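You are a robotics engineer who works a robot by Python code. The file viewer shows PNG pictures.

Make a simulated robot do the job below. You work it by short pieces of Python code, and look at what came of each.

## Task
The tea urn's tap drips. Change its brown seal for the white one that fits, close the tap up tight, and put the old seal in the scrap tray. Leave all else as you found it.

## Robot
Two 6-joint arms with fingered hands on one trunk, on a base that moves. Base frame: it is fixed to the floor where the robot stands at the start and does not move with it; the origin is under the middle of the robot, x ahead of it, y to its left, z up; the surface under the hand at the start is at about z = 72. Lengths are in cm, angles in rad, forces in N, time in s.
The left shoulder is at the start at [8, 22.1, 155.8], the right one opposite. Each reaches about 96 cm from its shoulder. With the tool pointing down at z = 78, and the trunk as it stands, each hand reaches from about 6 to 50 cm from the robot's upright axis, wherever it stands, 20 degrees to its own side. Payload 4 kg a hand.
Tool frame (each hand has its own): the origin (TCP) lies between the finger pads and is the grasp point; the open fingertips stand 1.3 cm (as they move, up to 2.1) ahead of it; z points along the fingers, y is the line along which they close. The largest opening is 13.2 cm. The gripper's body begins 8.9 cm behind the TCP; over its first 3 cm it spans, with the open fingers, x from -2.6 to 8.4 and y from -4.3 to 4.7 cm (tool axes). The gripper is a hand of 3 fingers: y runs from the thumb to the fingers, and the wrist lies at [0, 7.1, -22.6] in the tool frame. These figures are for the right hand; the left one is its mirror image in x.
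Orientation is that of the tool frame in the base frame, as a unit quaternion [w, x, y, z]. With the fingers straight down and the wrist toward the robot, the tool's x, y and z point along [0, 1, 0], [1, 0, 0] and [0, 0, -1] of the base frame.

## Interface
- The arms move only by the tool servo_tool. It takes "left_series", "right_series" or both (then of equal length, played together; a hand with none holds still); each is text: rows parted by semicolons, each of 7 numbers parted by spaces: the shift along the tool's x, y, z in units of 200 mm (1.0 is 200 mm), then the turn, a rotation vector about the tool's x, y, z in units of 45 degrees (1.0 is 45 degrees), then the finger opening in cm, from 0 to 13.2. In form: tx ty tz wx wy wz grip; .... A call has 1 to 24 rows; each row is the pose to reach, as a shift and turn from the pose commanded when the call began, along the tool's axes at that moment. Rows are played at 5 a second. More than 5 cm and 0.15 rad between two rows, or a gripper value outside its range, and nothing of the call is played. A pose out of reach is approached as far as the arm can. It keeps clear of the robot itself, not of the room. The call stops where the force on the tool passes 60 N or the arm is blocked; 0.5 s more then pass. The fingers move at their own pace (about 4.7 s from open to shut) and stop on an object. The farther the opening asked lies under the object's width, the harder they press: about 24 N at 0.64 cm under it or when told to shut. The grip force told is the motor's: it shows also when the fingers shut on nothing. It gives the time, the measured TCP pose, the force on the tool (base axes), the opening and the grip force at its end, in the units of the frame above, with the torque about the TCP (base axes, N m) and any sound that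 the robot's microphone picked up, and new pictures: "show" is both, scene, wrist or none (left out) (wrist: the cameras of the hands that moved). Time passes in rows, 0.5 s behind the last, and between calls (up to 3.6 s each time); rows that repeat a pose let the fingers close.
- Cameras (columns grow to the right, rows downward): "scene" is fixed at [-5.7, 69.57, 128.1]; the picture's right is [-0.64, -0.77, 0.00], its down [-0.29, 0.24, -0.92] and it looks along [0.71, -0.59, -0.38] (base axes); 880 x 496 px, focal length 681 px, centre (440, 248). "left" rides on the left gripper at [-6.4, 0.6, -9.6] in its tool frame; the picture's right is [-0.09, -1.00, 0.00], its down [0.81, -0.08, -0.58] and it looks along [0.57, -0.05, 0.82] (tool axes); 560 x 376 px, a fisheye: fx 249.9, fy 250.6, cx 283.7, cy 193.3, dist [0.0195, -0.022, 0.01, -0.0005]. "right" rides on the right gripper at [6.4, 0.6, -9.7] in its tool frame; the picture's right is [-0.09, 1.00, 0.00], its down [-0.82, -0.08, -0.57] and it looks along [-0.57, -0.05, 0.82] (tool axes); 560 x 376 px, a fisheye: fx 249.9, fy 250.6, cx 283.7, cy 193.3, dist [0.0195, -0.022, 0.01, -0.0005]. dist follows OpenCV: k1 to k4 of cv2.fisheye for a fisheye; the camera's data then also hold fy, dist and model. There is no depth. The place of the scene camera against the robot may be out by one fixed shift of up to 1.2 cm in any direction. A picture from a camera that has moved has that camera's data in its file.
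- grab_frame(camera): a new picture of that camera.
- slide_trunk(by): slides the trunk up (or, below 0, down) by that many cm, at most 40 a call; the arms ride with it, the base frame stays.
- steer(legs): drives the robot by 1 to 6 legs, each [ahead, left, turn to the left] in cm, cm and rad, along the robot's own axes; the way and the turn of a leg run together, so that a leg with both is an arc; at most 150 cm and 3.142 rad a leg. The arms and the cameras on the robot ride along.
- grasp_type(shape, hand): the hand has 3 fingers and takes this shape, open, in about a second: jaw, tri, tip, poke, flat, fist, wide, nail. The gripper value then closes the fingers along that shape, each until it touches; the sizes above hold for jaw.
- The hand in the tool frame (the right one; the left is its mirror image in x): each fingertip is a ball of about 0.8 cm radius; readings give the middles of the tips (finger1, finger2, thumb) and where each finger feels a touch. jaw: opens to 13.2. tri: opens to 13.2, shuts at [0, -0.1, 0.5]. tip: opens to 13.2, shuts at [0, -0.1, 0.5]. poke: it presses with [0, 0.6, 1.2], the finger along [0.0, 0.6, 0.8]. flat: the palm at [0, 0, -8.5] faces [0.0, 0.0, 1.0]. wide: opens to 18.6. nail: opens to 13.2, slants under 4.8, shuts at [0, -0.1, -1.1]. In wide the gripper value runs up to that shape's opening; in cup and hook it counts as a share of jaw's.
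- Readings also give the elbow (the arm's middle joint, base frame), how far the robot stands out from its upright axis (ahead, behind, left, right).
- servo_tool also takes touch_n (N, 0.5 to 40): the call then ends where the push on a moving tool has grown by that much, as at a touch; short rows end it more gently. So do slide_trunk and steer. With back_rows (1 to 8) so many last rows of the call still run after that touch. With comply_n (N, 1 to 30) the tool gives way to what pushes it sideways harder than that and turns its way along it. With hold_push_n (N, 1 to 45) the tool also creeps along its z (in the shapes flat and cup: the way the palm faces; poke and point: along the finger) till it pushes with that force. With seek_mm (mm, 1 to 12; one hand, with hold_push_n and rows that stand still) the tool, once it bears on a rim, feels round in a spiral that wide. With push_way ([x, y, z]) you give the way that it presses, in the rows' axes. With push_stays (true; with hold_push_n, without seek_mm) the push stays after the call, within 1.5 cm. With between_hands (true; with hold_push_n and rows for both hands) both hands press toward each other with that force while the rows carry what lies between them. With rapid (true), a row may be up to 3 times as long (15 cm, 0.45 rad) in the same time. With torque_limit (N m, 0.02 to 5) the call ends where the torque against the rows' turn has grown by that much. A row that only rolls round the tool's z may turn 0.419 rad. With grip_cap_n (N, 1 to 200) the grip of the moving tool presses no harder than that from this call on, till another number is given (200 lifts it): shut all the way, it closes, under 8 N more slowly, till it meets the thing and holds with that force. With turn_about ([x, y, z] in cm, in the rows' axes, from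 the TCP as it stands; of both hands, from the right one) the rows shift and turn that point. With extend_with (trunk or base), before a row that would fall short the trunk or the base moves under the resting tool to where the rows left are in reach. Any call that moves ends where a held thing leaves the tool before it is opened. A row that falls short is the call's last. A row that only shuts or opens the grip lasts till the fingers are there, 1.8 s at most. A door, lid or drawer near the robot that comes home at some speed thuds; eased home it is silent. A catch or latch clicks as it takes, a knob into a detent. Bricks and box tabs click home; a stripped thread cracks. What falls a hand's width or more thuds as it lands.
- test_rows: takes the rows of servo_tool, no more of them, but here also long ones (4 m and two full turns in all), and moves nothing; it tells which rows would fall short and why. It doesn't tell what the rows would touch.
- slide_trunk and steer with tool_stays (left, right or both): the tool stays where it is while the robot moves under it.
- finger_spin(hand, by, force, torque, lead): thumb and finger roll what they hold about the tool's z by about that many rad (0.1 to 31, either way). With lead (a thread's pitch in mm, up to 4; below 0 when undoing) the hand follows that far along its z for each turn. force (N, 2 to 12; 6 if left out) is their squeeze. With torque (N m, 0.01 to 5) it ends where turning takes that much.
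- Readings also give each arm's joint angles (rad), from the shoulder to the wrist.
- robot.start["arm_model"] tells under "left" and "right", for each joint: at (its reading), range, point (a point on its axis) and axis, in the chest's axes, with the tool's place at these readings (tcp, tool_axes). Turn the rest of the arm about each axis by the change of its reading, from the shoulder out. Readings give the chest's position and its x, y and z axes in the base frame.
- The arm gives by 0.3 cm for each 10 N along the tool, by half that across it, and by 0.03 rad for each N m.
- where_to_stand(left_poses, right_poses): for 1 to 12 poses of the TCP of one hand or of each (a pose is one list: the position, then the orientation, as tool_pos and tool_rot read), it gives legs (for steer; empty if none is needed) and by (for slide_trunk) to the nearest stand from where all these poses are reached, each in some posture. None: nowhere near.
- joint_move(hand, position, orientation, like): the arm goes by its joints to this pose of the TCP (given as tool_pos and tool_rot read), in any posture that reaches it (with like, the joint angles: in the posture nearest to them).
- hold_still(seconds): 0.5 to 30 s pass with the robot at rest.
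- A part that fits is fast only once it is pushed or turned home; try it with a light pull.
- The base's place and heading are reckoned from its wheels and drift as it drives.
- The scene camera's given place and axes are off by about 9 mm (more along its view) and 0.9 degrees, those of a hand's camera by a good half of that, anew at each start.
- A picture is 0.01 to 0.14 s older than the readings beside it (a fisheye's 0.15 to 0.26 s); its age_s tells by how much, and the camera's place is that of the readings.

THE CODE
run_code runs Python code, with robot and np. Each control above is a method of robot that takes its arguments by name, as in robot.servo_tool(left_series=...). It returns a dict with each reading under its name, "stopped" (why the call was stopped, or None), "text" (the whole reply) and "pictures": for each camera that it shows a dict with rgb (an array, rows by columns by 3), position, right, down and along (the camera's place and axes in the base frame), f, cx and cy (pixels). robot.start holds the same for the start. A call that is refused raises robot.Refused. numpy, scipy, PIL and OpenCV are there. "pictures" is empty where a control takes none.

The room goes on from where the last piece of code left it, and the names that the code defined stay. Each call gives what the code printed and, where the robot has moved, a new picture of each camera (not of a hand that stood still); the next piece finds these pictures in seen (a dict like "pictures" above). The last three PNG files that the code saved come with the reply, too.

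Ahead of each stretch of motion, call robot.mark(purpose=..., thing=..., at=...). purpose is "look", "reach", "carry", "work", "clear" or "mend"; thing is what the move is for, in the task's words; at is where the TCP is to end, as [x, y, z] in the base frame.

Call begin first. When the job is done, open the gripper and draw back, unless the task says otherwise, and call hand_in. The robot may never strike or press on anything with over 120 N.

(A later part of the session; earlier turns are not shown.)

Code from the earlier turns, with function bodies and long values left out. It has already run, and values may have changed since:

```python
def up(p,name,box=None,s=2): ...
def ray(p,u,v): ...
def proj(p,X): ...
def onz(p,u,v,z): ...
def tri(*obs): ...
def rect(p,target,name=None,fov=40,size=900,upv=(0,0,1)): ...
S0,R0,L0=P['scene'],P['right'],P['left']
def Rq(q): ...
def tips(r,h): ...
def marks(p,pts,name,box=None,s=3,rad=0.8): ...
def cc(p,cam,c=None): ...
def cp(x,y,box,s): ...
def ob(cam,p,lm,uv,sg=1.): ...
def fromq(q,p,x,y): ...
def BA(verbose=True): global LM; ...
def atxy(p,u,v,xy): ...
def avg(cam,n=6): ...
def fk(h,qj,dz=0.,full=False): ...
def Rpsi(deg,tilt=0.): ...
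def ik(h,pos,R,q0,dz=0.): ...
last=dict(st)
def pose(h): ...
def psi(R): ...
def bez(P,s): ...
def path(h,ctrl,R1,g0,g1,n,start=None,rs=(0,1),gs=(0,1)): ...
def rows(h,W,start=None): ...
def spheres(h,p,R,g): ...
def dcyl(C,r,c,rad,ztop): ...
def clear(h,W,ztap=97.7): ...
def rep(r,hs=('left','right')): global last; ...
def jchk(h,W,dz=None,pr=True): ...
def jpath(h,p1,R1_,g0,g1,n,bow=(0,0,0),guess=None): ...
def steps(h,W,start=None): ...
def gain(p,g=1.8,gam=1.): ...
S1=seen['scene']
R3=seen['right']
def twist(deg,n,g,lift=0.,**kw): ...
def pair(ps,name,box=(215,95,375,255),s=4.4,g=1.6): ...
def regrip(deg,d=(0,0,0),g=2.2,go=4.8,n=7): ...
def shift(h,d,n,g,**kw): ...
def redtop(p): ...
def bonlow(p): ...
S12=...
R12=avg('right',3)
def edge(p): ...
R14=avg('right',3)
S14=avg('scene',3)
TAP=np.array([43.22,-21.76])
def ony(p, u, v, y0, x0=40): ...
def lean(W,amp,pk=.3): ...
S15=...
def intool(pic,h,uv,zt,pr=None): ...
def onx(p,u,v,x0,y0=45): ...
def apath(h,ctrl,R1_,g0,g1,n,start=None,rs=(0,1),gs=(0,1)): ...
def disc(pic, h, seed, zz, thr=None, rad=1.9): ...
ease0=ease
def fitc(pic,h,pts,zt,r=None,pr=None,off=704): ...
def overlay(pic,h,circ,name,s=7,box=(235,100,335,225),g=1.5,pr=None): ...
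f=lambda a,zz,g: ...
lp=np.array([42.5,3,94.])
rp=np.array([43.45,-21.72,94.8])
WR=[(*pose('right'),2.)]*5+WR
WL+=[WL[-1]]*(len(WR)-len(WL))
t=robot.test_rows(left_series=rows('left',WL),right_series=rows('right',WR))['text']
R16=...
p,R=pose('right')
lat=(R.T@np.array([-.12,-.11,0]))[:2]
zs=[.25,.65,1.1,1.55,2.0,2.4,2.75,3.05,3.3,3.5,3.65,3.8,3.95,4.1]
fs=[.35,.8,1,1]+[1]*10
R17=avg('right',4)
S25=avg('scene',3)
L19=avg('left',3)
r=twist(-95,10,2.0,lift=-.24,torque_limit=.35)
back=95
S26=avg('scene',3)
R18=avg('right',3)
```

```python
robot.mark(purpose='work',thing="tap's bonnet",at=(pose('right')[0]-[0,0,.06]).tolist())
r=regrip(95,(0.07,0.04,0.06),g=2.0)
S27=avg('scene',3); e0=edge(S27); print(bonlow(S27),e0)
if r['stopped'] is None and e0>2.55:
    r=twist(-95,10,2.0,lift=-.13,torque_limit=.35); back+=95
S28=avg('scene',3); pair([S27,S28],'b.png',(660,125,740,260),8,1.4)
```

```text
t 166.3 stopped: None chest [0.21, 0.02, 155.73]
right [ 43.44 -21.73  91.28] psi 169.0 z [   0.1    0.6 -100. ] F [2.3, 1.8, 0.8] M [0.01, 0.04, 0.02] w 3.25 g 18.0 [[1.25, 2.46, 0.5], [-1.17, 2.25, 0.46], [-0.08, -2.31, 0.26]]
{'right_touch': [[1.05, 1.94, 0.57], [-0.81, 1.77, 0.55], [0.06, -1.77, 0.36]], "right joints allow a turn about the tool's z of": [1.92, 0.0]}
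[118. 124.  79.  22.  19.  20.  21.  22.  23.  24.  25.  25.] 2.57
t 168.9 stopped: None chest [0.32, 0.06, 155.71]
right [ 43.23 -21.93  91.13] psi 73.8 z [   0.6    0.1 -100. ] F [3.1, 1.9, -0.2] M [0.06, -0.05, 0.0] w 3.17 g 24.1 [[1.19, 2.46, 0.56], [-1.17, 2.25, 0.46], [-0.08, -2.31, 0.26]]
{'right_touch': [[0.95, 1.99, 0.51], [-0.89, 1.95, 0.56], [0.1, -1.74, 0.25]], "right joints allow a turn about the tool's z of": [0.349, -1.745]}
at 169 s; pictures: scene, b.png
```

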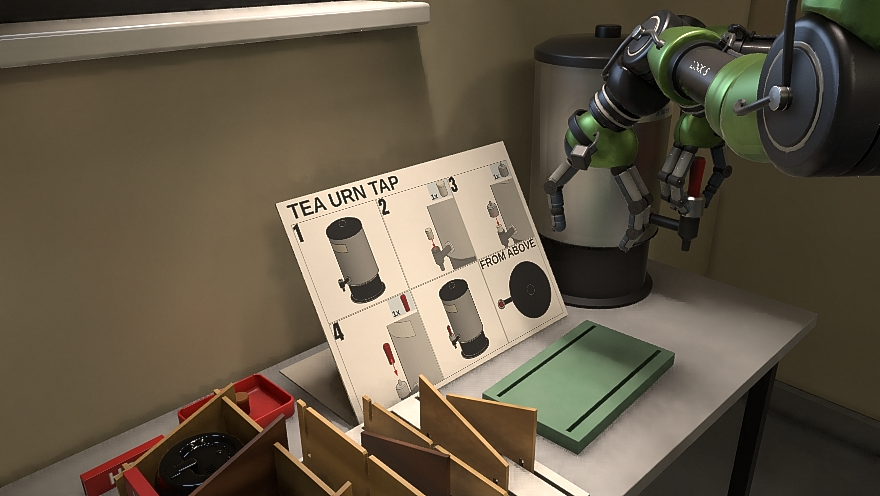

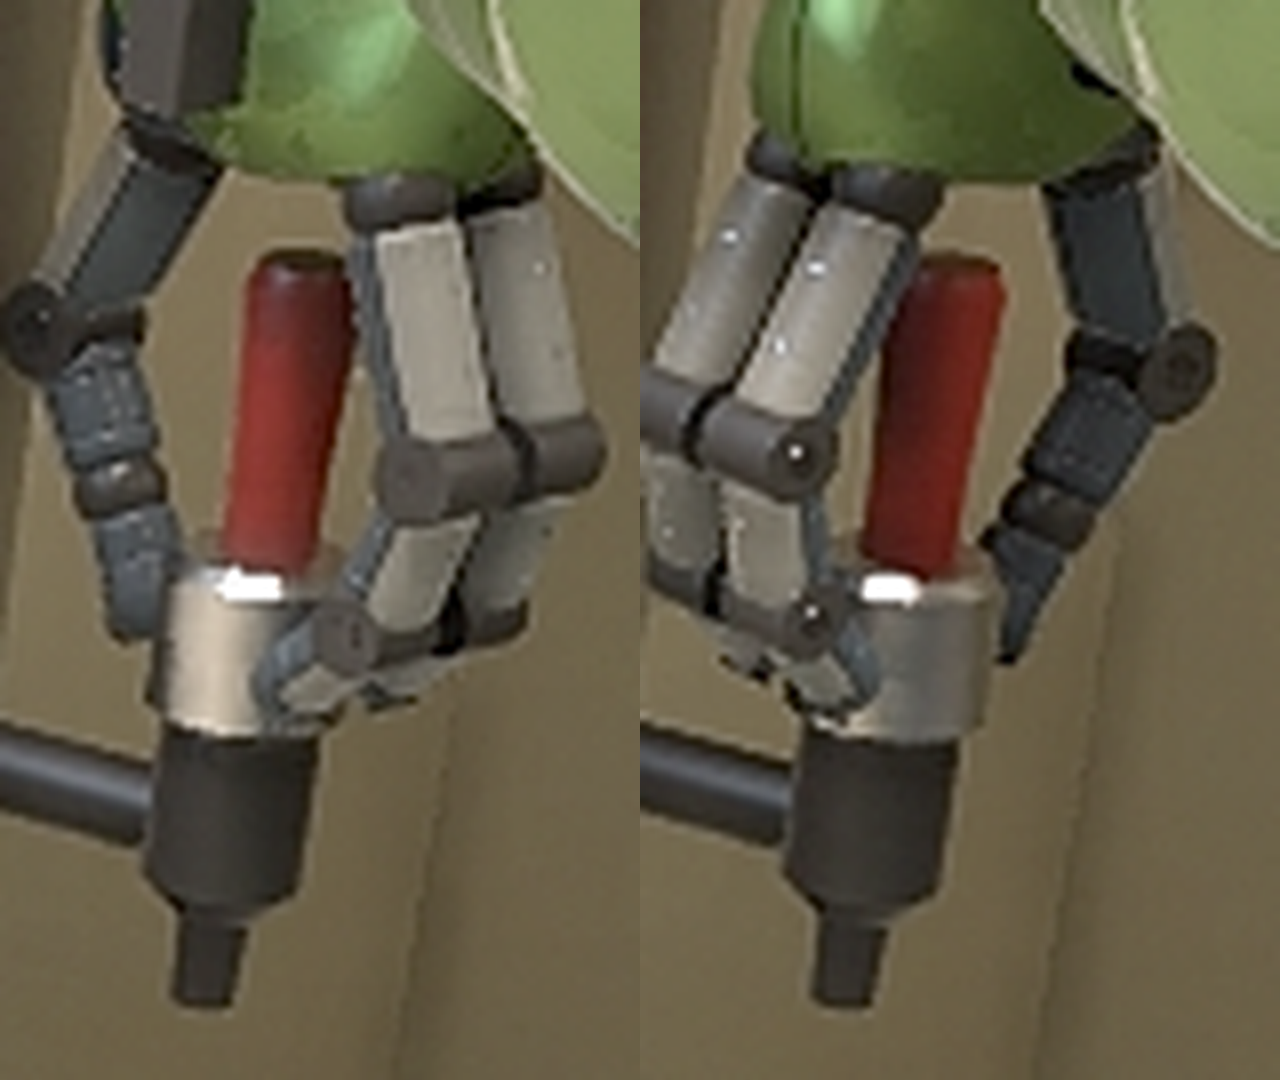

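```python
for i in range(8):
    F=np.array(last['right_wrist_force']); d=np.clip(F[:2]*.01,-.05,.05)
    robot.mark(purpose='work',thing="tap's bonnet",at=(pose('right')[0]-[0,0,.06]).tolist())
    r=regrip(95,(*d,0.07),g=2.0)
    Sx=avg('scene',3); e1=edge(Sx); print('>>>',back,bonlow(Sx),round(e1,2))
    if r['stopped'] or not .12<e1-e0<.7: break
    e0=e1
    r=twist(-95,10,2.0,lift=-.125,torque_limit=.3); back+=95
    if r['stopped']: break
R19=avg('right',3); S29=avg('scene',3); pair([S28,S29],'b.png',(660,125,740,260),8,1.4)
```

```text
t 172.7 stopped: None chest [0.3, 0.03, 155.69]
right [ 43.27 -21.73  91.2 ] psi 169.1 z [  -0.3    0.3 -100. ] F [2.1, -0.6, -0.1] M [0.01, 0.09, 0.05] w 3.38 g 23.7 [[1.19, 2.46, 0.56], [-1.27, 2.34, 0.41], [-0.08, -2.31, 0.26]]
{'right_touch': [[0.78, 2.0, 0.6], [-0.87, 1.82, 0.45], [0.13, -1.69, 0.35]], "right joints allow a turn about the tool's z of": [1.92, 0.0]}
>>> 190 [118. 124. 109.  27.  18.  21.  21.  22.  24.  25.  25.  25.] 2.92
t 175.3 stopped: None chest [0.35, 0.09, 155.79]
right [ 43.09 -21.92  91.19] psi 74.3 z [   0.3    0.4 -100. ] F [1.7, 0.8, 2.1] M [0.13, -0.06, 0.04] w 3.27 g 23.8 [[1.19, 2.46, 0.56], [-1.22, 2.27, 0.48], [-0.08, -2.31, 0.26]]
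{'right_touch': [[0.89, 1.99, 0.49], [-1.0, 1.82, 0.46], [0.11, -1.71, 0.27]], "right joints allow a turn about the tool's z of": [0.349, -1.745]}
t 180.2 stopped: None chest [0.27, -0.03, 155.72]
right [ 43.43 -21.77  91.11] psi 169.1 z [  -0.2   -0.1 -100. ] F [-0.8, -1.2, 0.6] M [0.04, 0.11, 0.0] w 3.3 g 23.8 [[1.19, 2.46, 0.56], [-1.25, 2.31, 0.4], [-0.03, -2.14, 0.25]]
{'right_touch': [[0.92, 1.89, 0.53], [-0.95, 1.77, 0.43], [0.06, -1.69, 0.29]], "right joints allow a turn about the tool's z of": [1.92, 0.0]}
>>> 285 [114. 118. 123.  41.  16.  19.  20.  20.  22.  24.  25.  25.] 3.19
t 182.8 stopped: None chest [0.22, -0.03, 155.72]
right [ 43.15 -21.95  91.11] psi 74.3 z [   0.3    0.4 -100. ] F [-3.8, -2.3, 0.1] M [0.04, -0.01, 0.02] w 3.31 g 23.9 [[1.17, 2.28, 0.47], [-1.21, 2.2, 0.41], [-0.02, -2.3, 0.34]]
{'right_touch': [[0.93, 1.95, 0.49], [-0.9, 1.72, 0.45], [-0.01, -1.74, 0.34]], "right joints allow a turn about the tool's z of": [0.349, -1.745]}
t 187.8 stopped: None chest [0.31, -0.02, 155.72]
right [ 43.4  -21.79  91.07] psi 169.1 z [  -0.1    0.4 -100. ] F [-0.1, -0.3, 0.1] M [0.01, 0.11, -0.01] w 3.27 g 23.9 [[1.23, 2.39, 0.53], [-1.18, 2.31, 0.48], [-0.02, -2.3, 0.34]]
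{'right_touch': [[0.88, 1.87, 0.54], [-0.84, 1.81, 0.52], [0.01, -1.68, 0.33]], "right joints allow a turn about the tool's z of": [1.92, 0.0]}
>>> 380 [111. 113. 122.  73.  15.  18.  20.  20.  22.  24.  25.  25.] 3.56
t 190.4 stopped: None chest [0.26, -0.07, 155.78]
right [ 43.19 -21.99  91.05] psi 74.0 z [   0.2   -0.  -100. ] F [-0.1, -2.1, 0.0] M [0.04, -0.02, 0.04] w 3.26 g 24.0 [[1.23, 2.39, 0.53], [-1.19, 2.21, 0.48], [-0.02, -2.3, 0.34]]
{'right_touch': [[0.87, 1.86, 0.49], [-0.9, 1.85, 0.53], [-0.03, -1.66, 0.31]], "right joints allow a turn about the tool's z of": [0.349, -1.745]}
t 194.5 stopped: None chest [0.1, -0.0, 155.66]
right [ 43.26 -21.9   91.12] psi 168.9 z [  -0.1    0.7 -100. ] F [-0.1, 0.2, -0.6] M [0.05, 0.07, -0.03] w 3.32 g 16.9 [[1.19, 2.34, 0.54], [-1.18, 2.37, 0.51], [-0.02, -2.3, 0.34]]
{'right_touch': [[0.9, 1.83, 0.51], [-0.76, 1.91, 0.51], [-0.06, -1.7, 0.3]], "right joints allow a turn about the tool's z of": [1.92, 0.0]}
>>> 475 [113. 114. 120.  95.  25.  16.  20.  20.  21.  25.  25.  25.] 3.84
t 197.1 stopped: None chest [0.09, 0.04, 155.66]
right [ 43.15 -21.9   90.92] psi 73.9 z [   0.4   -0.1 -100. ] F [-3.0, 1.4, 0.1] M [0.09, 0.0, 0.07] w 3.24 g 23.6 [[1.19, 2.34, 0.54], [-1.14, 2.35, 0.44], [-0.02, -2.3, 0.34]]
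{'right_touch': [[0.9, 1.88, 0.53], [-0.87, 1.91, 0.45], [-0.12, -1.72, 0.39]], "right joints allow a turn about the tool's z of": [0.349, -1.745]}
t 201.1 stopped: None chest [0.14, -0.0, 155.66]
right [ 43.28 -21.58  90.88] psi 169.0 z [  -0.1    0.2 -100. ] F [0.9, 0.0, 0.0] M [0.02, 0.07, -0.01] w 3.32 g 23.7 [[1.29, 2.4, 0.53], [-1.22, 2.22, 0.54], [-0.02, -2.3, 0.34]]
{'right_touch': [[0.97, 1.87, 0.53], [-0.91, 1.8, 0.44], [-0.03, -1.77, 0.24]], "right joints allow a turn about the tool's z of": [1.92, 0.0]}
>>> 570 [111. 111. 114. 113.  43.  15.  19.  20.  21.  23.  24.  25.] 4.2
t 204.1 stopped: None chest [0.43, -0.11, 155.72]
right [ 43.31 -21.86  90.85] psi 74.0 z [   0.2    0.2 -100. ] F [0.5, 0.4, -0.8] M [0.03, 0.02, 0.07] w 3.27 g 24.0 [[1.29, 2.4, 0.53], [-1.22, 2.22, 0.54], [-0.02, -2.3, 0.34]]
{'right_touch': [[1.06, 1.96, 0.49], [-0.76, 1.79, 0.51], [-0.05, -1.85, 0.24]], "right joints allow a turn about the tool's z of": [0.349, -1.745]}
t 208.0 stopped: None chest [0.4, -0.1, 155.72]
right [ 43.3  -21.52  91.18] psi 169.1 z [  -0.4   -0.1 -100. ] F [1.8, 0.9, -0.5] M [0.01, 0.06, 0.03] w 3.4 g 17.4 [[1.29, 2.4, 0.53], [-1.16, 2.24, 0.42], [0.1, -2.4, 0.35]]
{'right_touch': [[0.93, 1.86, 0.51], [-0.85, 1.89, 0.39], [0.24, -1.81, 0.25]], "right joints allow a turn about the tool's z of": [1.92, 0.0]}
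>>> 665 [111. 112. 114. 123.  71.  15.  18.  21.  21.  23.  24.  25.] 4.61
t 210.7 stopped: None chest [0.48, -0.1, 155.72]
right [ 43.27 -21.99  91.1 ] psi 73.9 z [   0.    0. -100.] F [4.4, 0.6, -0.1] M [0.11, -0.04, 0.05] w 3.33 g 23.5 [[1.29, 2.4, 0.53], [-1.25, 2.36, 0.44], [0.02, -2.29, 0.22]]
{'right_touch': [[0.96, 1.87, 0.47], [-0.83, 1.93, 0.28], [0.11, -1.85, 0.26]], "right joints allow a turn about the tool's z of": [0.349, -1.745]}
t 215.3 stopped: None chest [0.38, -0.13, 155.71]
right [ 43.38 -21.74  90.93] psi 168.9 z [  -0.1    0.2 -100. ] F [-0.1, -0.2, -0.3] M [0.04, 0.07, 0.02] w 3.42 g 17.2 [[1.29, 2.4, 0.53], [-1.25, 2.36, 0.44], [0.02, -2.29, 0.22]]
{'right_touch': [[0.9, 1.89, 0.48], [-0.98, 1.82, 0.39], [0.06, -1.76, 0.4]], "right joints allow a turn about the tool's z of": [1.92, 0.0]}
>>> 760 [113. 113. 113. 121. 103.  20.  17.  20.  21.  22.  25.  25.] 4.91
t 217.9 stopped: None chest [0.09, -0.11, 155.81]
right [ 43.2  -21.97  90.98] psi 74.0 z [   0.6    0.3 -100. ] F [-0.9, 0.4, -0.2] M [0.02, 0.01, 0.05] w 3.26 g 16.6 [[1.29, 2.4, 0.53], [-1.25, 2.36, 0.44], [0.02, -2.29, 0.22]]
{'right_touch': [[0.84, 1.89, 0.48], [-1.06, 1.83, 0.54], [0.09, -1.78, 0.37]], "right joints allow a turn about the tool's z of": [0.349, -1.745]}
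t 222.0 stopped: None chest [0.09, -0.14, 155.81]
right [ 43.31 -21.46  91.01] psi 168.9 z [   0.     0.3 -100. ] F [0.7, -1.4, 0.1] M [-0.03, 0.05, 0.05] w 3.4 g 16.5 [[1.29, 2.4, 0.53], [-1.28, 2.18, 0.4], [0.02, -2.45, 0.24]]
{'right_touch': [[0.79, 1.93, 0.49], [-0.93, 1.63, 0.41], [0.09, -1.74, 0.29]], "right joints allow a turn about the tool's z of": [1.92, 0.0]}
>>> 855 [112. 114. 113. 118. 123.  37.  15.  20.  20.  21.  24.  25.] 5.26
t 224.5 stopped: None chest [0.37, 0.03, 155.75]
right [ 43.38 -21.94  90.9 ] psi 74.1 z [   0.6   -0.1 -100. ] F [2.3, 1.9, 1.3] M [0.09, -0.03, 0.03] w 3.41 g 23.6 [[1.29, 2.4, 0.53], [-1.28, 2.18, 0.4], [0.0, -2.33, 0.26]]
{'right_touch': [[0.84, 2.03, 0.47], [-0.93, 1.91, 0.41], [0.09, -1.67, 0.26]], "right joints allow a turn about the tool's z of": [0.349, -1.745]}
at 224 s; pictures: scene, b.png
```

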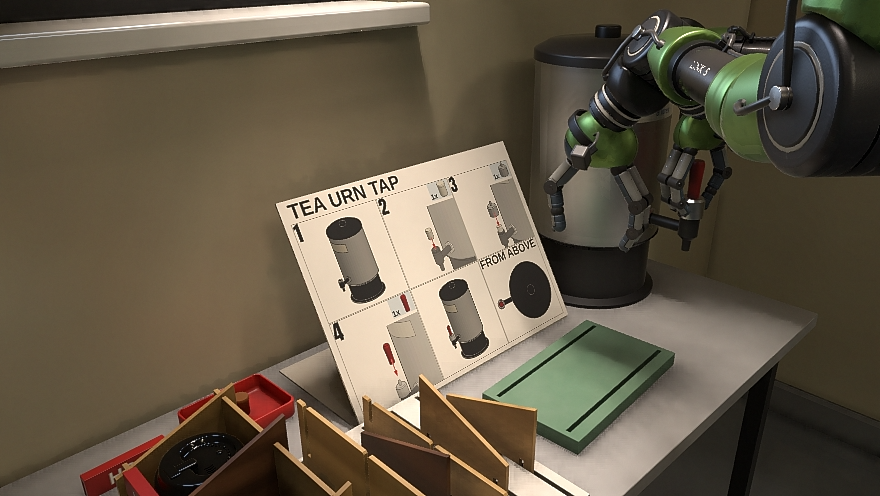

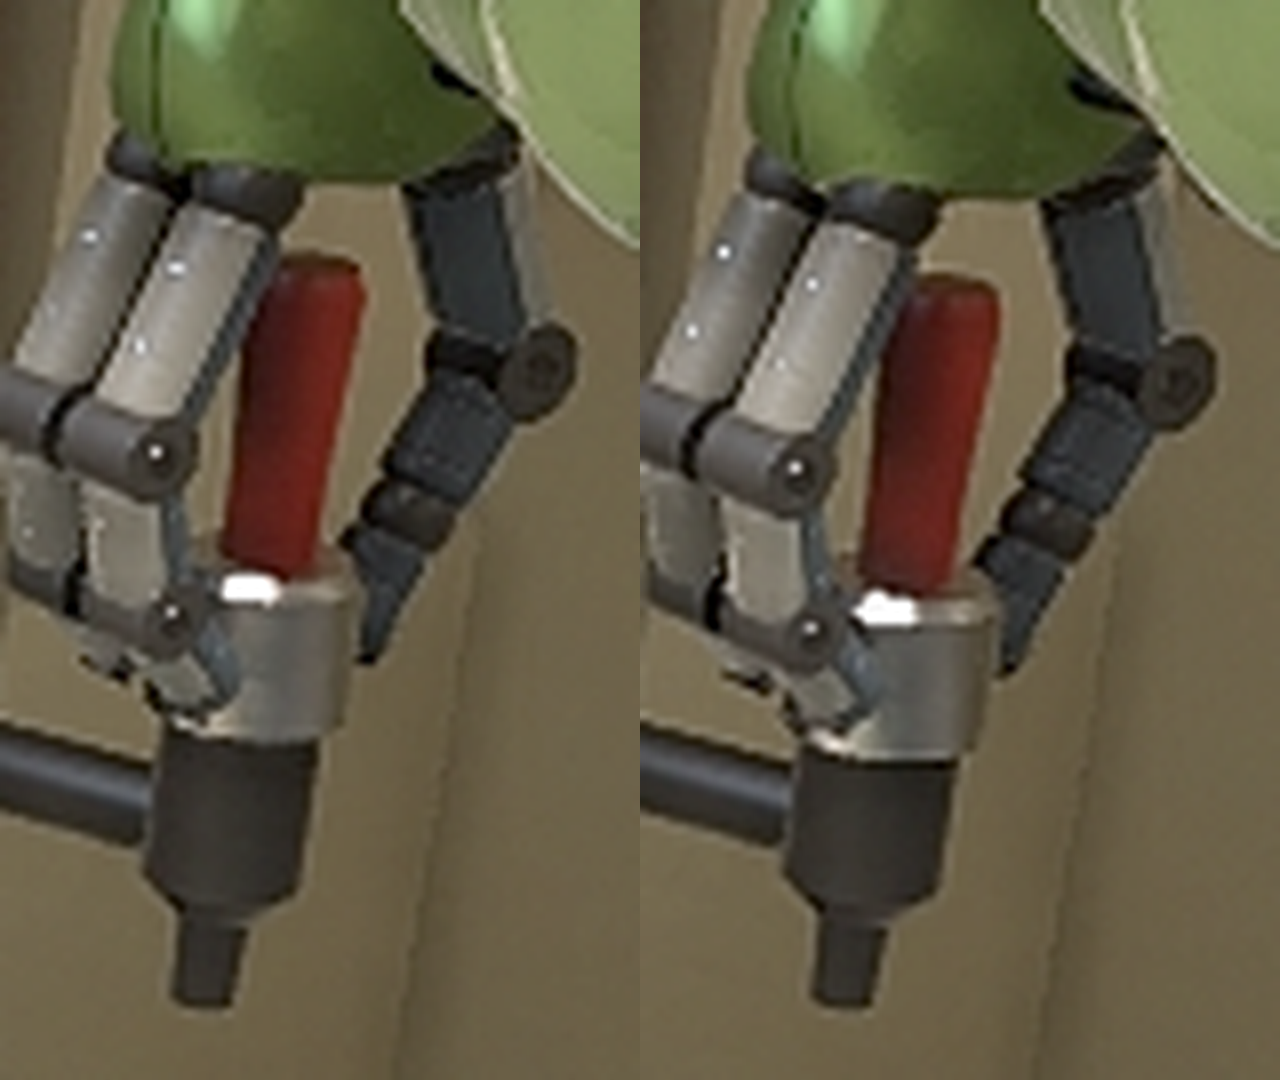

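```python
for i,n in enumerate((10,18)):
    F=np.array(last['right_wrist_force']); d=np.clip(F[:2]*.01,-.05,.05)
    robot.mark(purpose='work',thing="tap's bonnet",at=(pose('right')[0]-[0,0,.1]).tolist())
    r=regrip(95,(*d,0.02),g=2.0)
    Sx=avg('scene',3); e1=edge(Sx); print('>>>',back,bonlow(Sx),round(e1,2)); Ra=avg('right',3)
    if r['stopped'] or not .12<e1-e0<.7: break
    e0=e1
    r=twist(-95,n,2.0,lift=-.125,torque_limit=.18); back+=169-psi(pose('right')[1])
    if r['stopped']: break
print(back)
R20=avg('right',3); pair([Ra,R20],'a.png')
```

```text
t 229.0 stopped: None chest [0.3, 0.04, 155.71]
right [ 43.46 -21.65  90.82] psi 169.0 z [  -0.3    0.3 -100. ] F [0.8, 1.5, 0.4] M [0.02, 0.05, 0.0] w 3.13 g 16.7 [[1.21, 2.53, 0.44], [-1.23, 2.28, 0.54], [0.02, -2.2, 0.27]]
{'right_touch': [[0.9, 2.02, 0.54], [-0.89, 1.76, 0.5], [0.06, -1.57, 0.31]], "right joints allow a turn about the tool's z of": [1.92, 0.0]}
>>> 950 [114. 116. 115. 116. 129.  66.  13.  18.  20.  20.  23.  24.] 5.52
t 231.6 stopped: None chest [0.3, 0.02, 155.71]
right [ 43.2  -21.86  90.72] psi 73.7 z [   0.2   -0.2 -100. ] F [0.6, -2.6, 4.6] M [0.04, 0.03, 0.03] w 3.16 g 24.2 [[1.17, 2.42, 0.58], [-1.23, 2.16, 0.54], [0.0, -2.32, 0.26]]
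{'right_touch': [[0.9, 1.92, 0.47], [-0.94, 1.82, 0.53], [-0.03, -1.7, 0.32]], "right joints allow a turn about the tool's z of": [0.349, -1.745]}
t 236.3 stopped: None chest [0.35, 0.02, 155.7]
right [ 43.4  -21.75  90.75] psi 169.1 z [  -0.4    0.5 -100. ] F [0.3, -0.6, -0.1] M [-0.01, 0.07, -0.03] w 3.28 g 24.1 [[1.17, 2.42, 0.58], [-1.22, 2.33, 0.49], [0.0, -2.32, 0.26]]
{'right_touch': [[0.91, 1.93, 0.56], [-0.88, 1.91, 0.46], [-0.02, -1.69, 0.31]], "right joints allow a turn about the tool's z of": [1.92, 0.0]}
>>> 1045.3251288740623 [113. 113. 112. 113. 122.  92.  18.  17.  20.  20.  23.  24.] 5.78
t 240.4 stopped: None chest [0.33, 0.07, 155.71]
right [ 43.3  -21.9   90.59] psi 74.5 z [   0.4   -0.1 -100. ] F [-0.2, 0.1, 2.0] M [0.08, -0.04, 0.04] w 3.23 g 24.0 [[1.24, 2.28, 0.48], [-1.22, 2.33, 0.49], [0.0, -2.32, 0.26]]
{'right_touch': [[0.94, 1.92, 0.55], [-0.91, 1.76, 0.38], [-0.08, -1.67, 0.25]], "right joints allow a turn about the tool's z of": [0.349, -1.745]}
1139.8399191616418
at 240 s; pictures: scene, a.png
```

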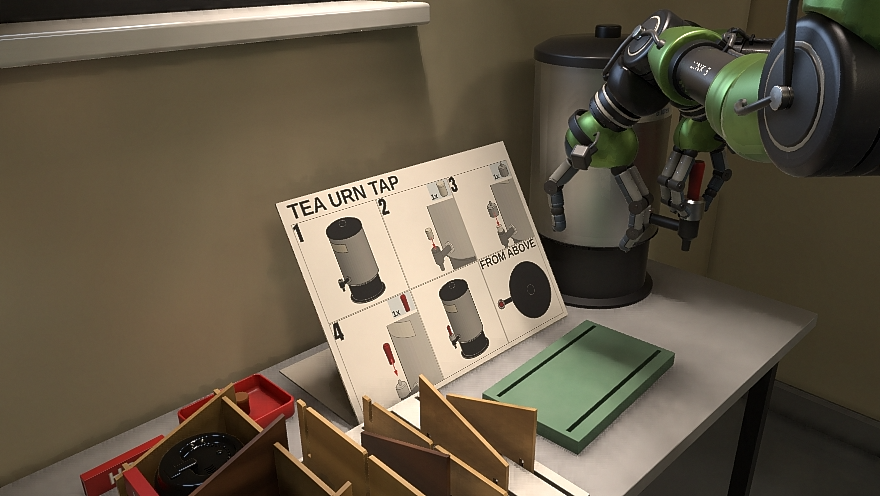

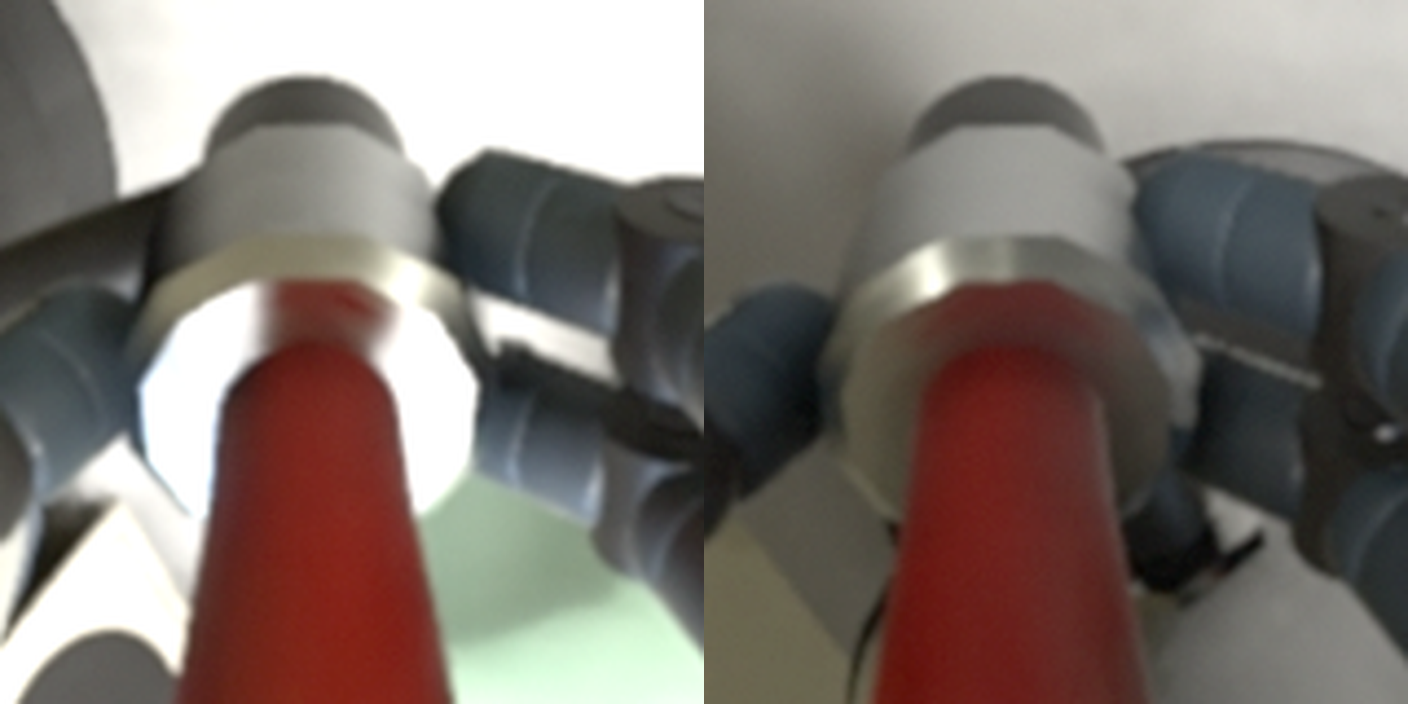

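```python
robot.mark(purpose='work',thing="tap's bonnet",at=(pose('right')[0]-[0,0,.03]).tolist())
r=regrip(95,(0,0,0.07),g=2.0)
Sx=avg('scene',3); e1=edge(Sx); print('>>>',back,bonlow(Sx),round(e1,2)); Ra=avg('right',3)
ease=lambda n:np.arange(1,n+1)/n
r=twist(-95,24,2.0,lift=-.08,torque_limit=.18); ease=ease0
print(169-psi(pose('right')[1])); print(r['text'])
R21=avg('right',3); pair([Ra,R21],'a.png')
```

```text
t 244.3 stopped: None chest [0.31, 0.01, 155.71]
right [ 43.4  -21.65  90.56] psi 169.0 z [   0.    0. -100.] F [1.4, -1.3, -0.3] M [0.0, 0.02, -0.06] w 3.29 g 23.6 [[1.24, 2.28, 0.48], [-1.28, 2.29, 0.51], [0.0, -2.32, 0.26]]
{'right_touch': [[1.08, 1.81, 0.49], [-0.88, 1.77, 0.47], [-0.08, -1.81, 0.26]], "right joints allow a turn about the tool's z of": [1.92, 0.0]}
>>> 1139.8399191616418 [110. 110. 110. 110. 112. 110.  37.  14.  19.  20.  22.  23.] 6.12
t 247.2 stopped: stopped in row 10 (right hand): the torque grew by the amount asked; the commanded pose is now the measured one chest [0.28, -0.0, 155.71]
right [ 43.36 -21.85  90.5 ] psi 134.6 z [  -0.5    0.2 -100. ] F [-0.7, -1.3, -0.4] M [0.04, 0.05, 0.08] w 3.25 g 23.6 [[1.24, 2.28, 0.48], [-1.28, 2.29, 0.51], [0.0, -2.32, 0.26]]
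{'right_touch': [[0.9, 1.97, 0.5], [-0.86, 1.77, 0.49], [-0.14, -1.76, 0.28]], "right joints allow a turn about the tool's z of": [1.396, -0.698], 'stopped in row 10 (right hand)': 'the torque grew by the amount asked; the commanded pose is now the measured one'}
34.43958475954639
clock: 247.2
left_tool_pos: [42.43, 3.04, 93.48]
left_tool_rot: [0.003, 0.793, -0.609, -0.001]
left_wrist_force: [0.6, 0.3, 0.2]
left_moment: [0.0, -0.01, 0.02]
left_gripper_width: 8.05
left_grip_force: 0.1
left_shape: jaw
left_fingertips: [[-1.23, 4.73, 0.55], [1.21, 4.82, 0.58], [-0.01, -4.92, 0.39]]
left_joint angles: [-0.646, -0.099, 0.0, 1.724, -0.569, -1.206, -2.14]
left_elbow: [7.79, 22.05, 118.24]
right_tool_pos: [43.36, -21.85, 90.5]
right_tool_rot: [-0.002, -0.379, 0.925, 0.002]
right_wrist_force: [-0.7, -1.3, -0.4]
right_moment: [0.04, 0.05, 0.08]
right_gripper_width: 3.25
right_grip_force: 23.6
right_shape: jaw
right_fingertips: [[1.24, 2.28, 0.48], [-1.28, 2.29, 0.51], [0.0, -2.32, 0.26]]
right_touch: [[0.9, 1.97, 0.5], [-0.86, 1.77, 0.49], [-0.14, -1.76, 0.28]]
right_joint angles: [-0.175, -0.185, 0.0, 1.723, -0.609, -1.171, -2.04]
right_elbow: [4.93, -22.57, 117.93]
right joints allow a turn about the tool's z of: [1.396, -0.698]
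trunk travel left (down, up): [-81.0, 3.0]
robot x, y, heading: [-0.36, -0.11, -0.003]
stands out: [50.0, 29.0, 32.0, 30.5]
chest position: [0.28, -0.0, 155.71]
chest axes: [[1.0, 0.0, -0.0013], [0.0, 1.0, 0.0006], [0.0013, -0.0006, 1.0]]
stopped in row 10 (right hand): the torque grew by the amount asked; the commanded pose is now the measured one
at 247 s; pictures: scene, right, a.png
```

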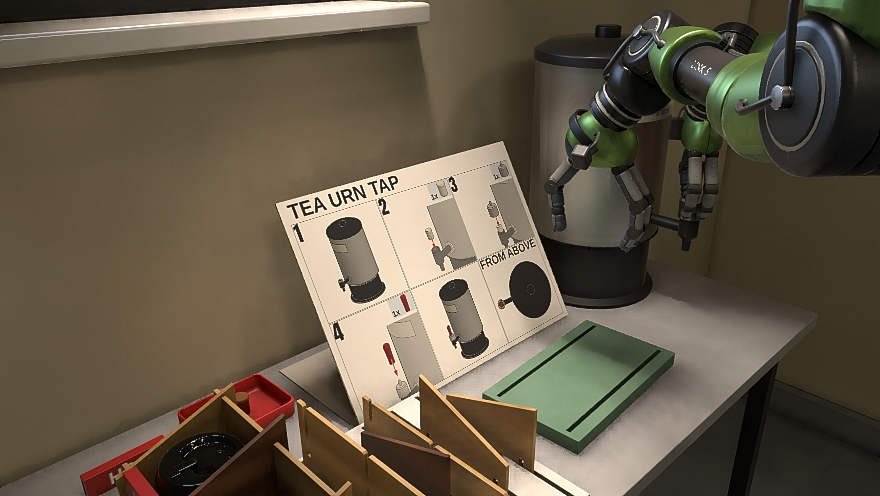

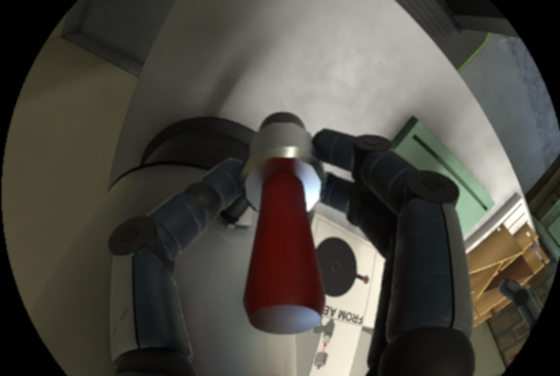

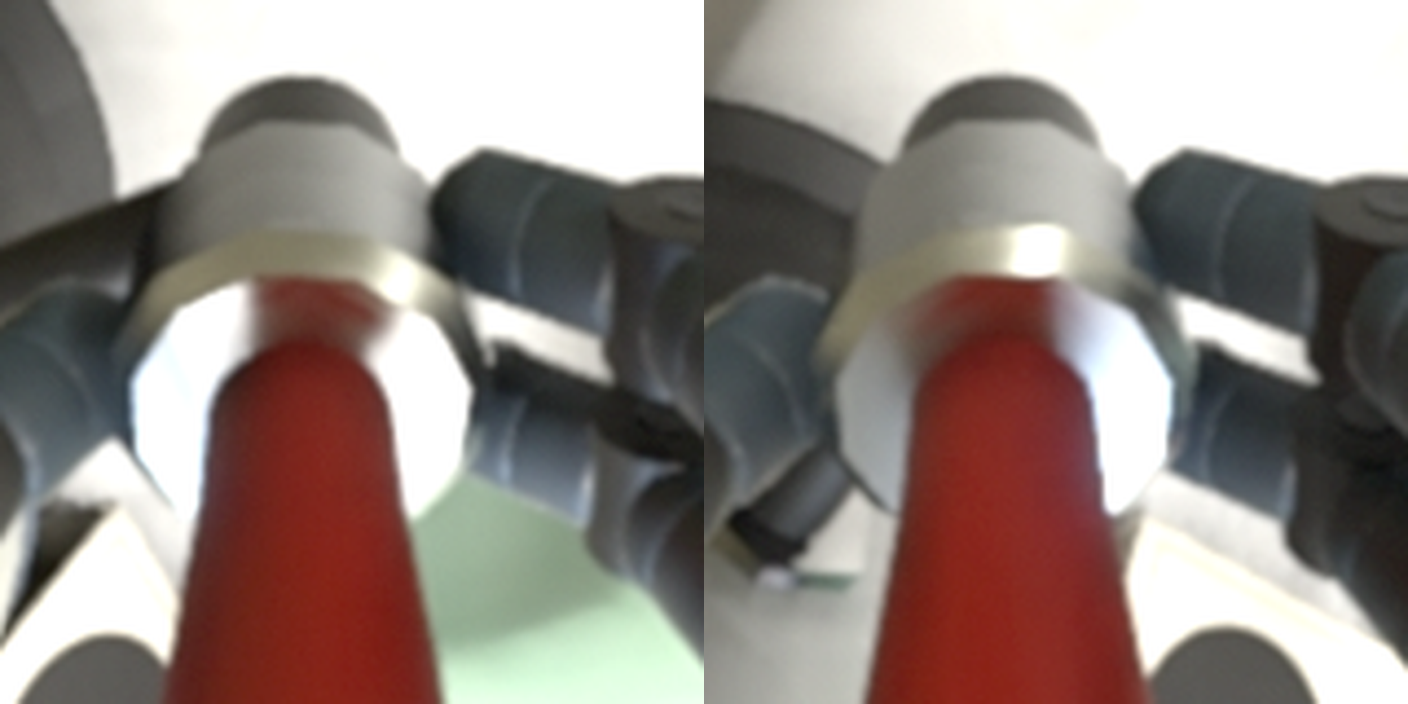

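```python
robot.mark(purpose='work',thing="tap's bonnet",at=pose('right')[0].tolist())
a0=psi(pose('right')[1])
ease=lambda n:np.arange(1,n+1)/n
r=twist(-16,16,2.0,lift=-.01,torque_limit=.24); ease=ease0
print(a0-psi(pose('right')[1]), [l for l in r['text'].split('\n') if 'sound' in l or 'heard' in l])
R22=avg('right',3); pair([R21,R22],'a.png')
```

```text
t 252.1 stopped: stopped in row 13 (right hand): the torque grew by the amount asked; the commanded pose is now the measured one chest [0.3, 0.03, 155.71]
right [ 43.27 -21.77  90.7 ] psi 124.1 z [  -1.1    0.1 -100. ] F [-1.3, -1.0, 0.4] M [0.04, 0.02, 0.27] w 3.21 g 23.9 [[1.24, 2.28, 0.48], [-1.28, 2.29, 0.51], [0.0, -2.32, 0.26]]
{'right_touch': [[0.92, 1.75, 0.45], [-0.95, 1.81, 0.49], [-0.07, -1.77, 0.3]], "right joints allow a turn about the tool's z of": [1.222, -0.873], 'stopped in row 13 (right hand)': 'the torque grew by the amount asked; the commanded pose is now the measured one'}
10.482968664146469 []
at 252 s; pictures: scene, right, a.png
```

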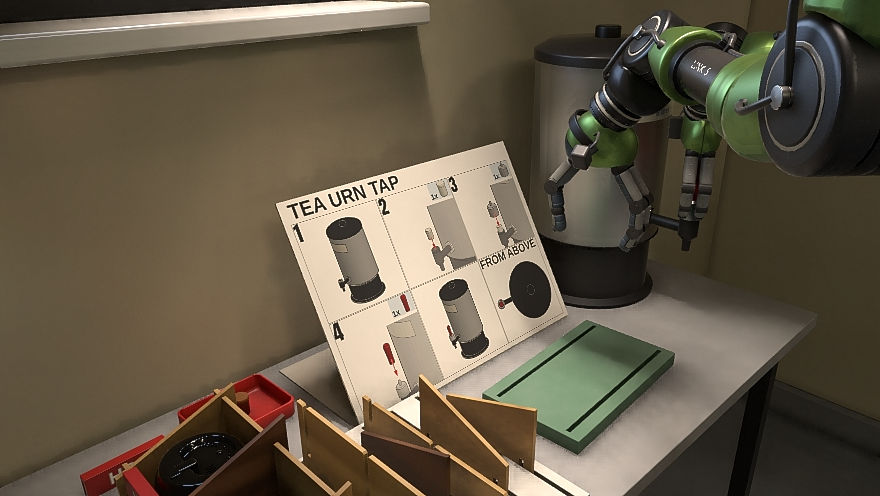

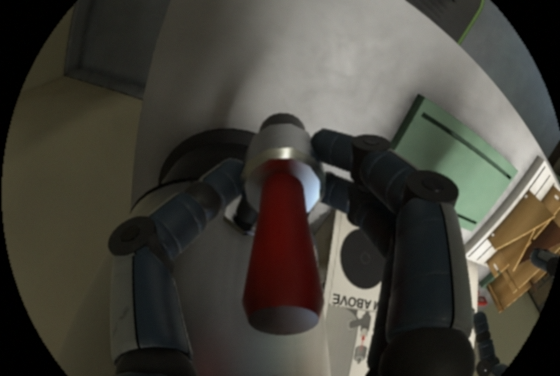

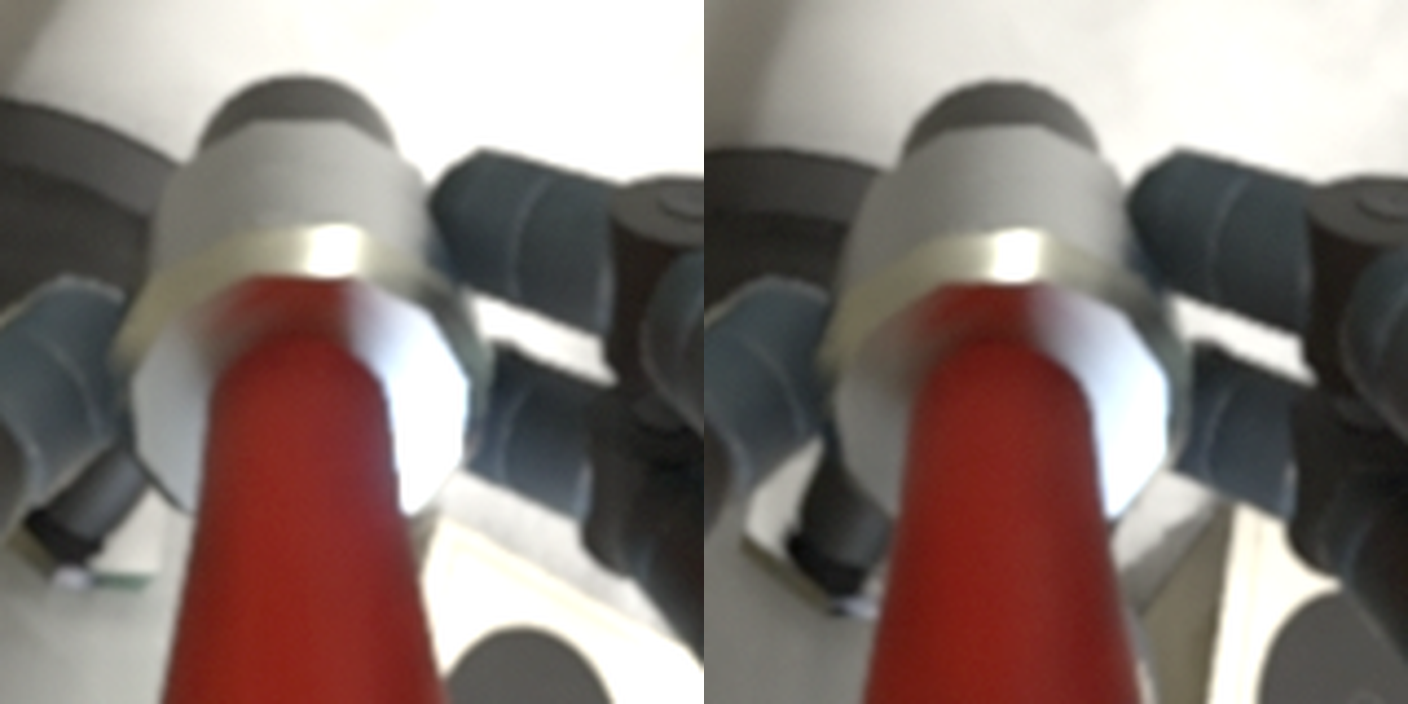

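```python
robot.mark(purpose='work',thing="tap's bonnet",at=pose('right')[0].tolist())
a0=psi(pose('right')[1])
ease=lambda n:np.arange(1,n+1)/n
r=twist(-10,10,2.0,torque_limit=.2); ease=ease0
print(a0-psi(pose('right')[1]), [l for l in r['text'].split('\n') if 'sound' in l or 'heard' in l])
R23=avg('right',3); pair([R22,R23],'a.png')
```

```text
t 256.4 stopped: None chest [0.26, 0.02, 155.71]
right [ 43.18 -21.99  90.54] psi 114.5 z [  -0.7    0.3 -100. ] F [-2.6, -1.7, -0.3] M [0.0, 0.03, 0.44] w 3.19 g 24.1 [[1.2, 2.21, 0.48], [-1.28, 2.29, 0.51], [0.03, -2.4, 0.31]]
{'right_touch': [[0.89, 1.87, 0.51], [-0.93, 1.76, 0.48], [-0.02, -1.76, 0.33]], "right joints allow a turn about the tool's z of": [1.047, -1.047]}
9.592472274363999 []
at 256 s; pictures: scene, right, a.png
```

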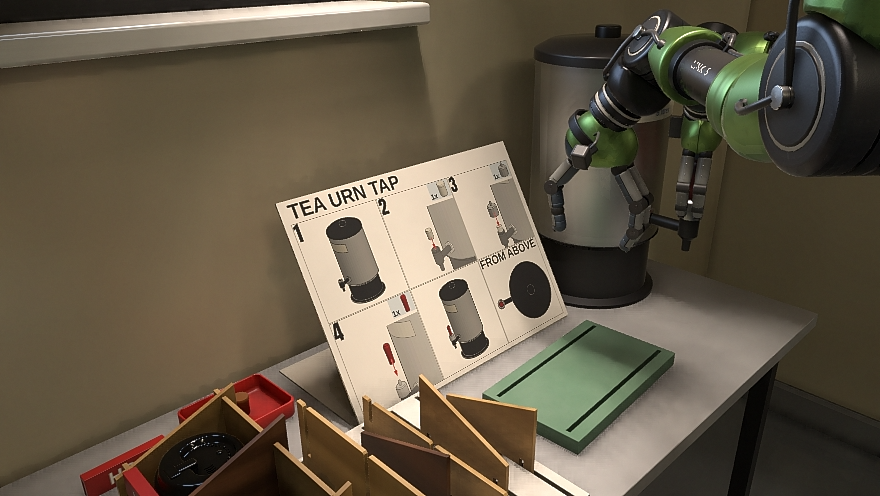

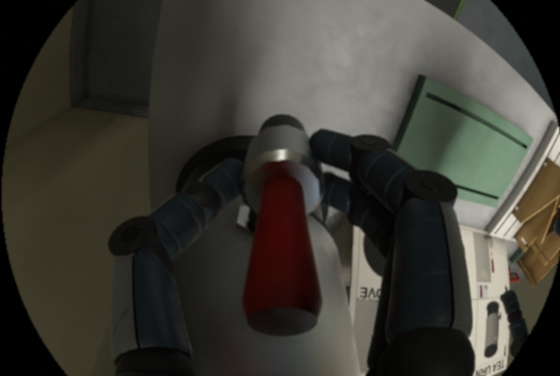

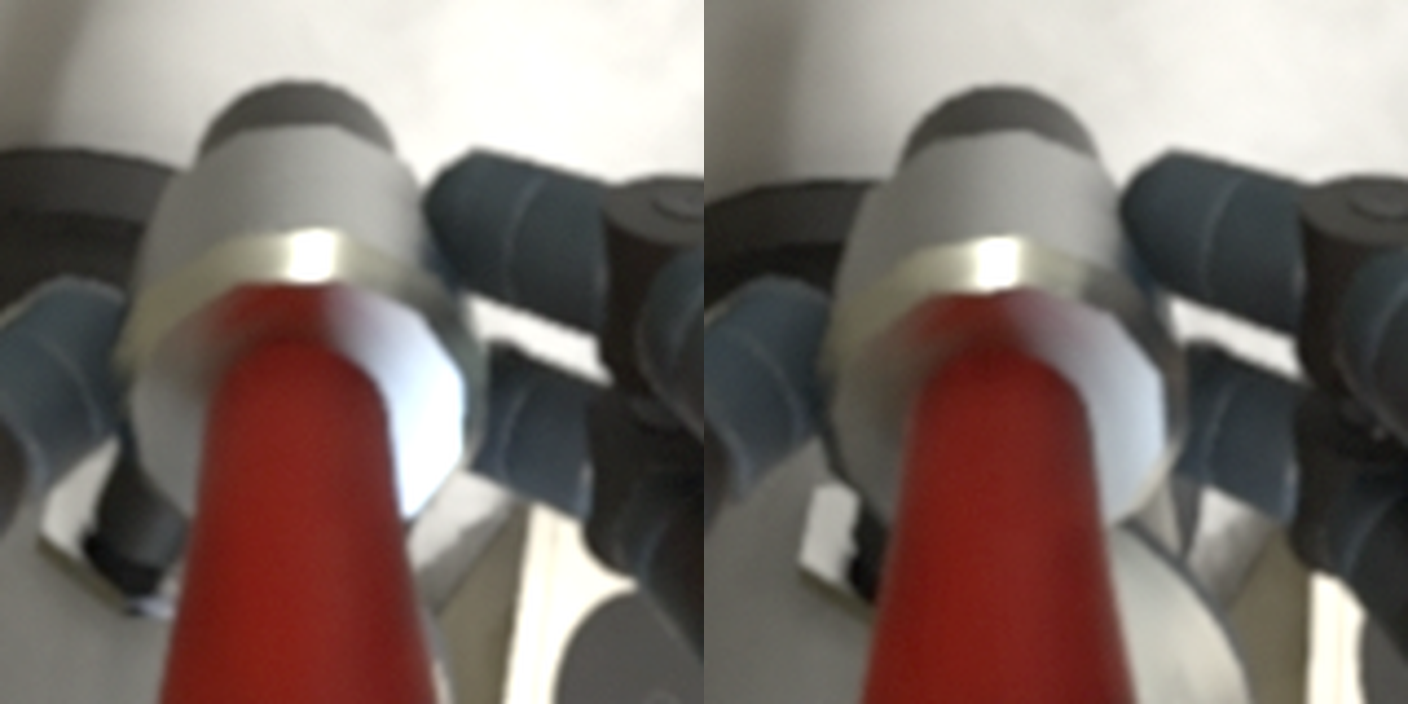

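```python
p,R=pose('right'); tg=p+13*R[:,0]+[0,0,6]
W=[(p,R,5.6)]+apath('right',[p+6*R[:,0]+[0,0,1.5],tg],Rpsi(118),6.2,13.2,12)
jchk('right',W)
t=robot.test_rows(right_series=rows('right',W))['text']; print(t)
if 'fall short' not in t:
    robot.mark(purpose='clear',thing="tap's bonnet",at=tg.tolist())
    r=robot.servo_tool(right_series=rows('right',W)); rep(r)
    S30=avg('scene',4); print(bonlow(S0),edge(S0),bonlow(S1),edge(S1),bonlow(S30),edge(S30))
    pair([S1,S30],'a.png',(655,145,735,260),9,1.4)
    pair([S15,S30],'b.png',(60,330,560,496),1.5,1.1)
    R24=avg('right',4); _=rect(gain(cc(R24,'right'),1.6,.7),np.r_[TAP,91],'c.png',fov=45,size=900)
```

```text
[-0.05 -0.49  0.    2.12 -0.64 -1.34 -1.96] ['0.0/0.6', '0.0/0.61', '0.0/0.61', '0.0/0.61', '0.0/0.61', '0.0/0.62', '0.0/0.63', '0.0/0.62', '0.0/0.57', '0.0/0.53', '0.0/0.49', '0.0/0.46', '0.0/0.44']
every row is in reach
right fingertips at the last pose, as now bent (base frame): [[29.3, -25.7, 96.2], [31.5, -24.6, 96.2], [32.5, -29.2, 96.4]]
t 260.3 stopped: None chest [0.11, -0.1, 155.85]
left [42.42  3.06 93.48] psi -165.0 z [  -0.5   -0.4 -100. ] F [0.7, -0.2, -0.6] M [0.01, -0.02, 0.03] w 8.05 g 0.0 [[-1.23, 4.73, 0.55], [1.21, 4.82, 0.58], [-0.01, -4.92, 0.39]]
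right [ 31.41 -26.91  96.83] psi 117.3 z [  -0.2   -0.  -100. ] F [-0.7, -0.4, 0.2] M [0.0, 0.0, 0.02] w 13.24 g 0.1 [[1.17, 7.43, 0.59], [-1.16, 7.42, 0.42], [0.04, -7.59, 0.37]]
{"right joints allow a turn about the tool's z of": [0.873, -0.698]}
[119. 120. 120. 120. 124. 126.  41.  14.  18.  20.  20.  23.] 6.253807106598986 [122. 123. 123. 123. 127. 128.  42.  16.  20.  22.  23.  25.] 6.266009852216749 [118. 118. 117. 117. 121. 121.  48.  14.  19.  20.  21.  24.] 6.247422680412371
at 260 s; pictures: scene, right, a.png, b.png, c.png
```

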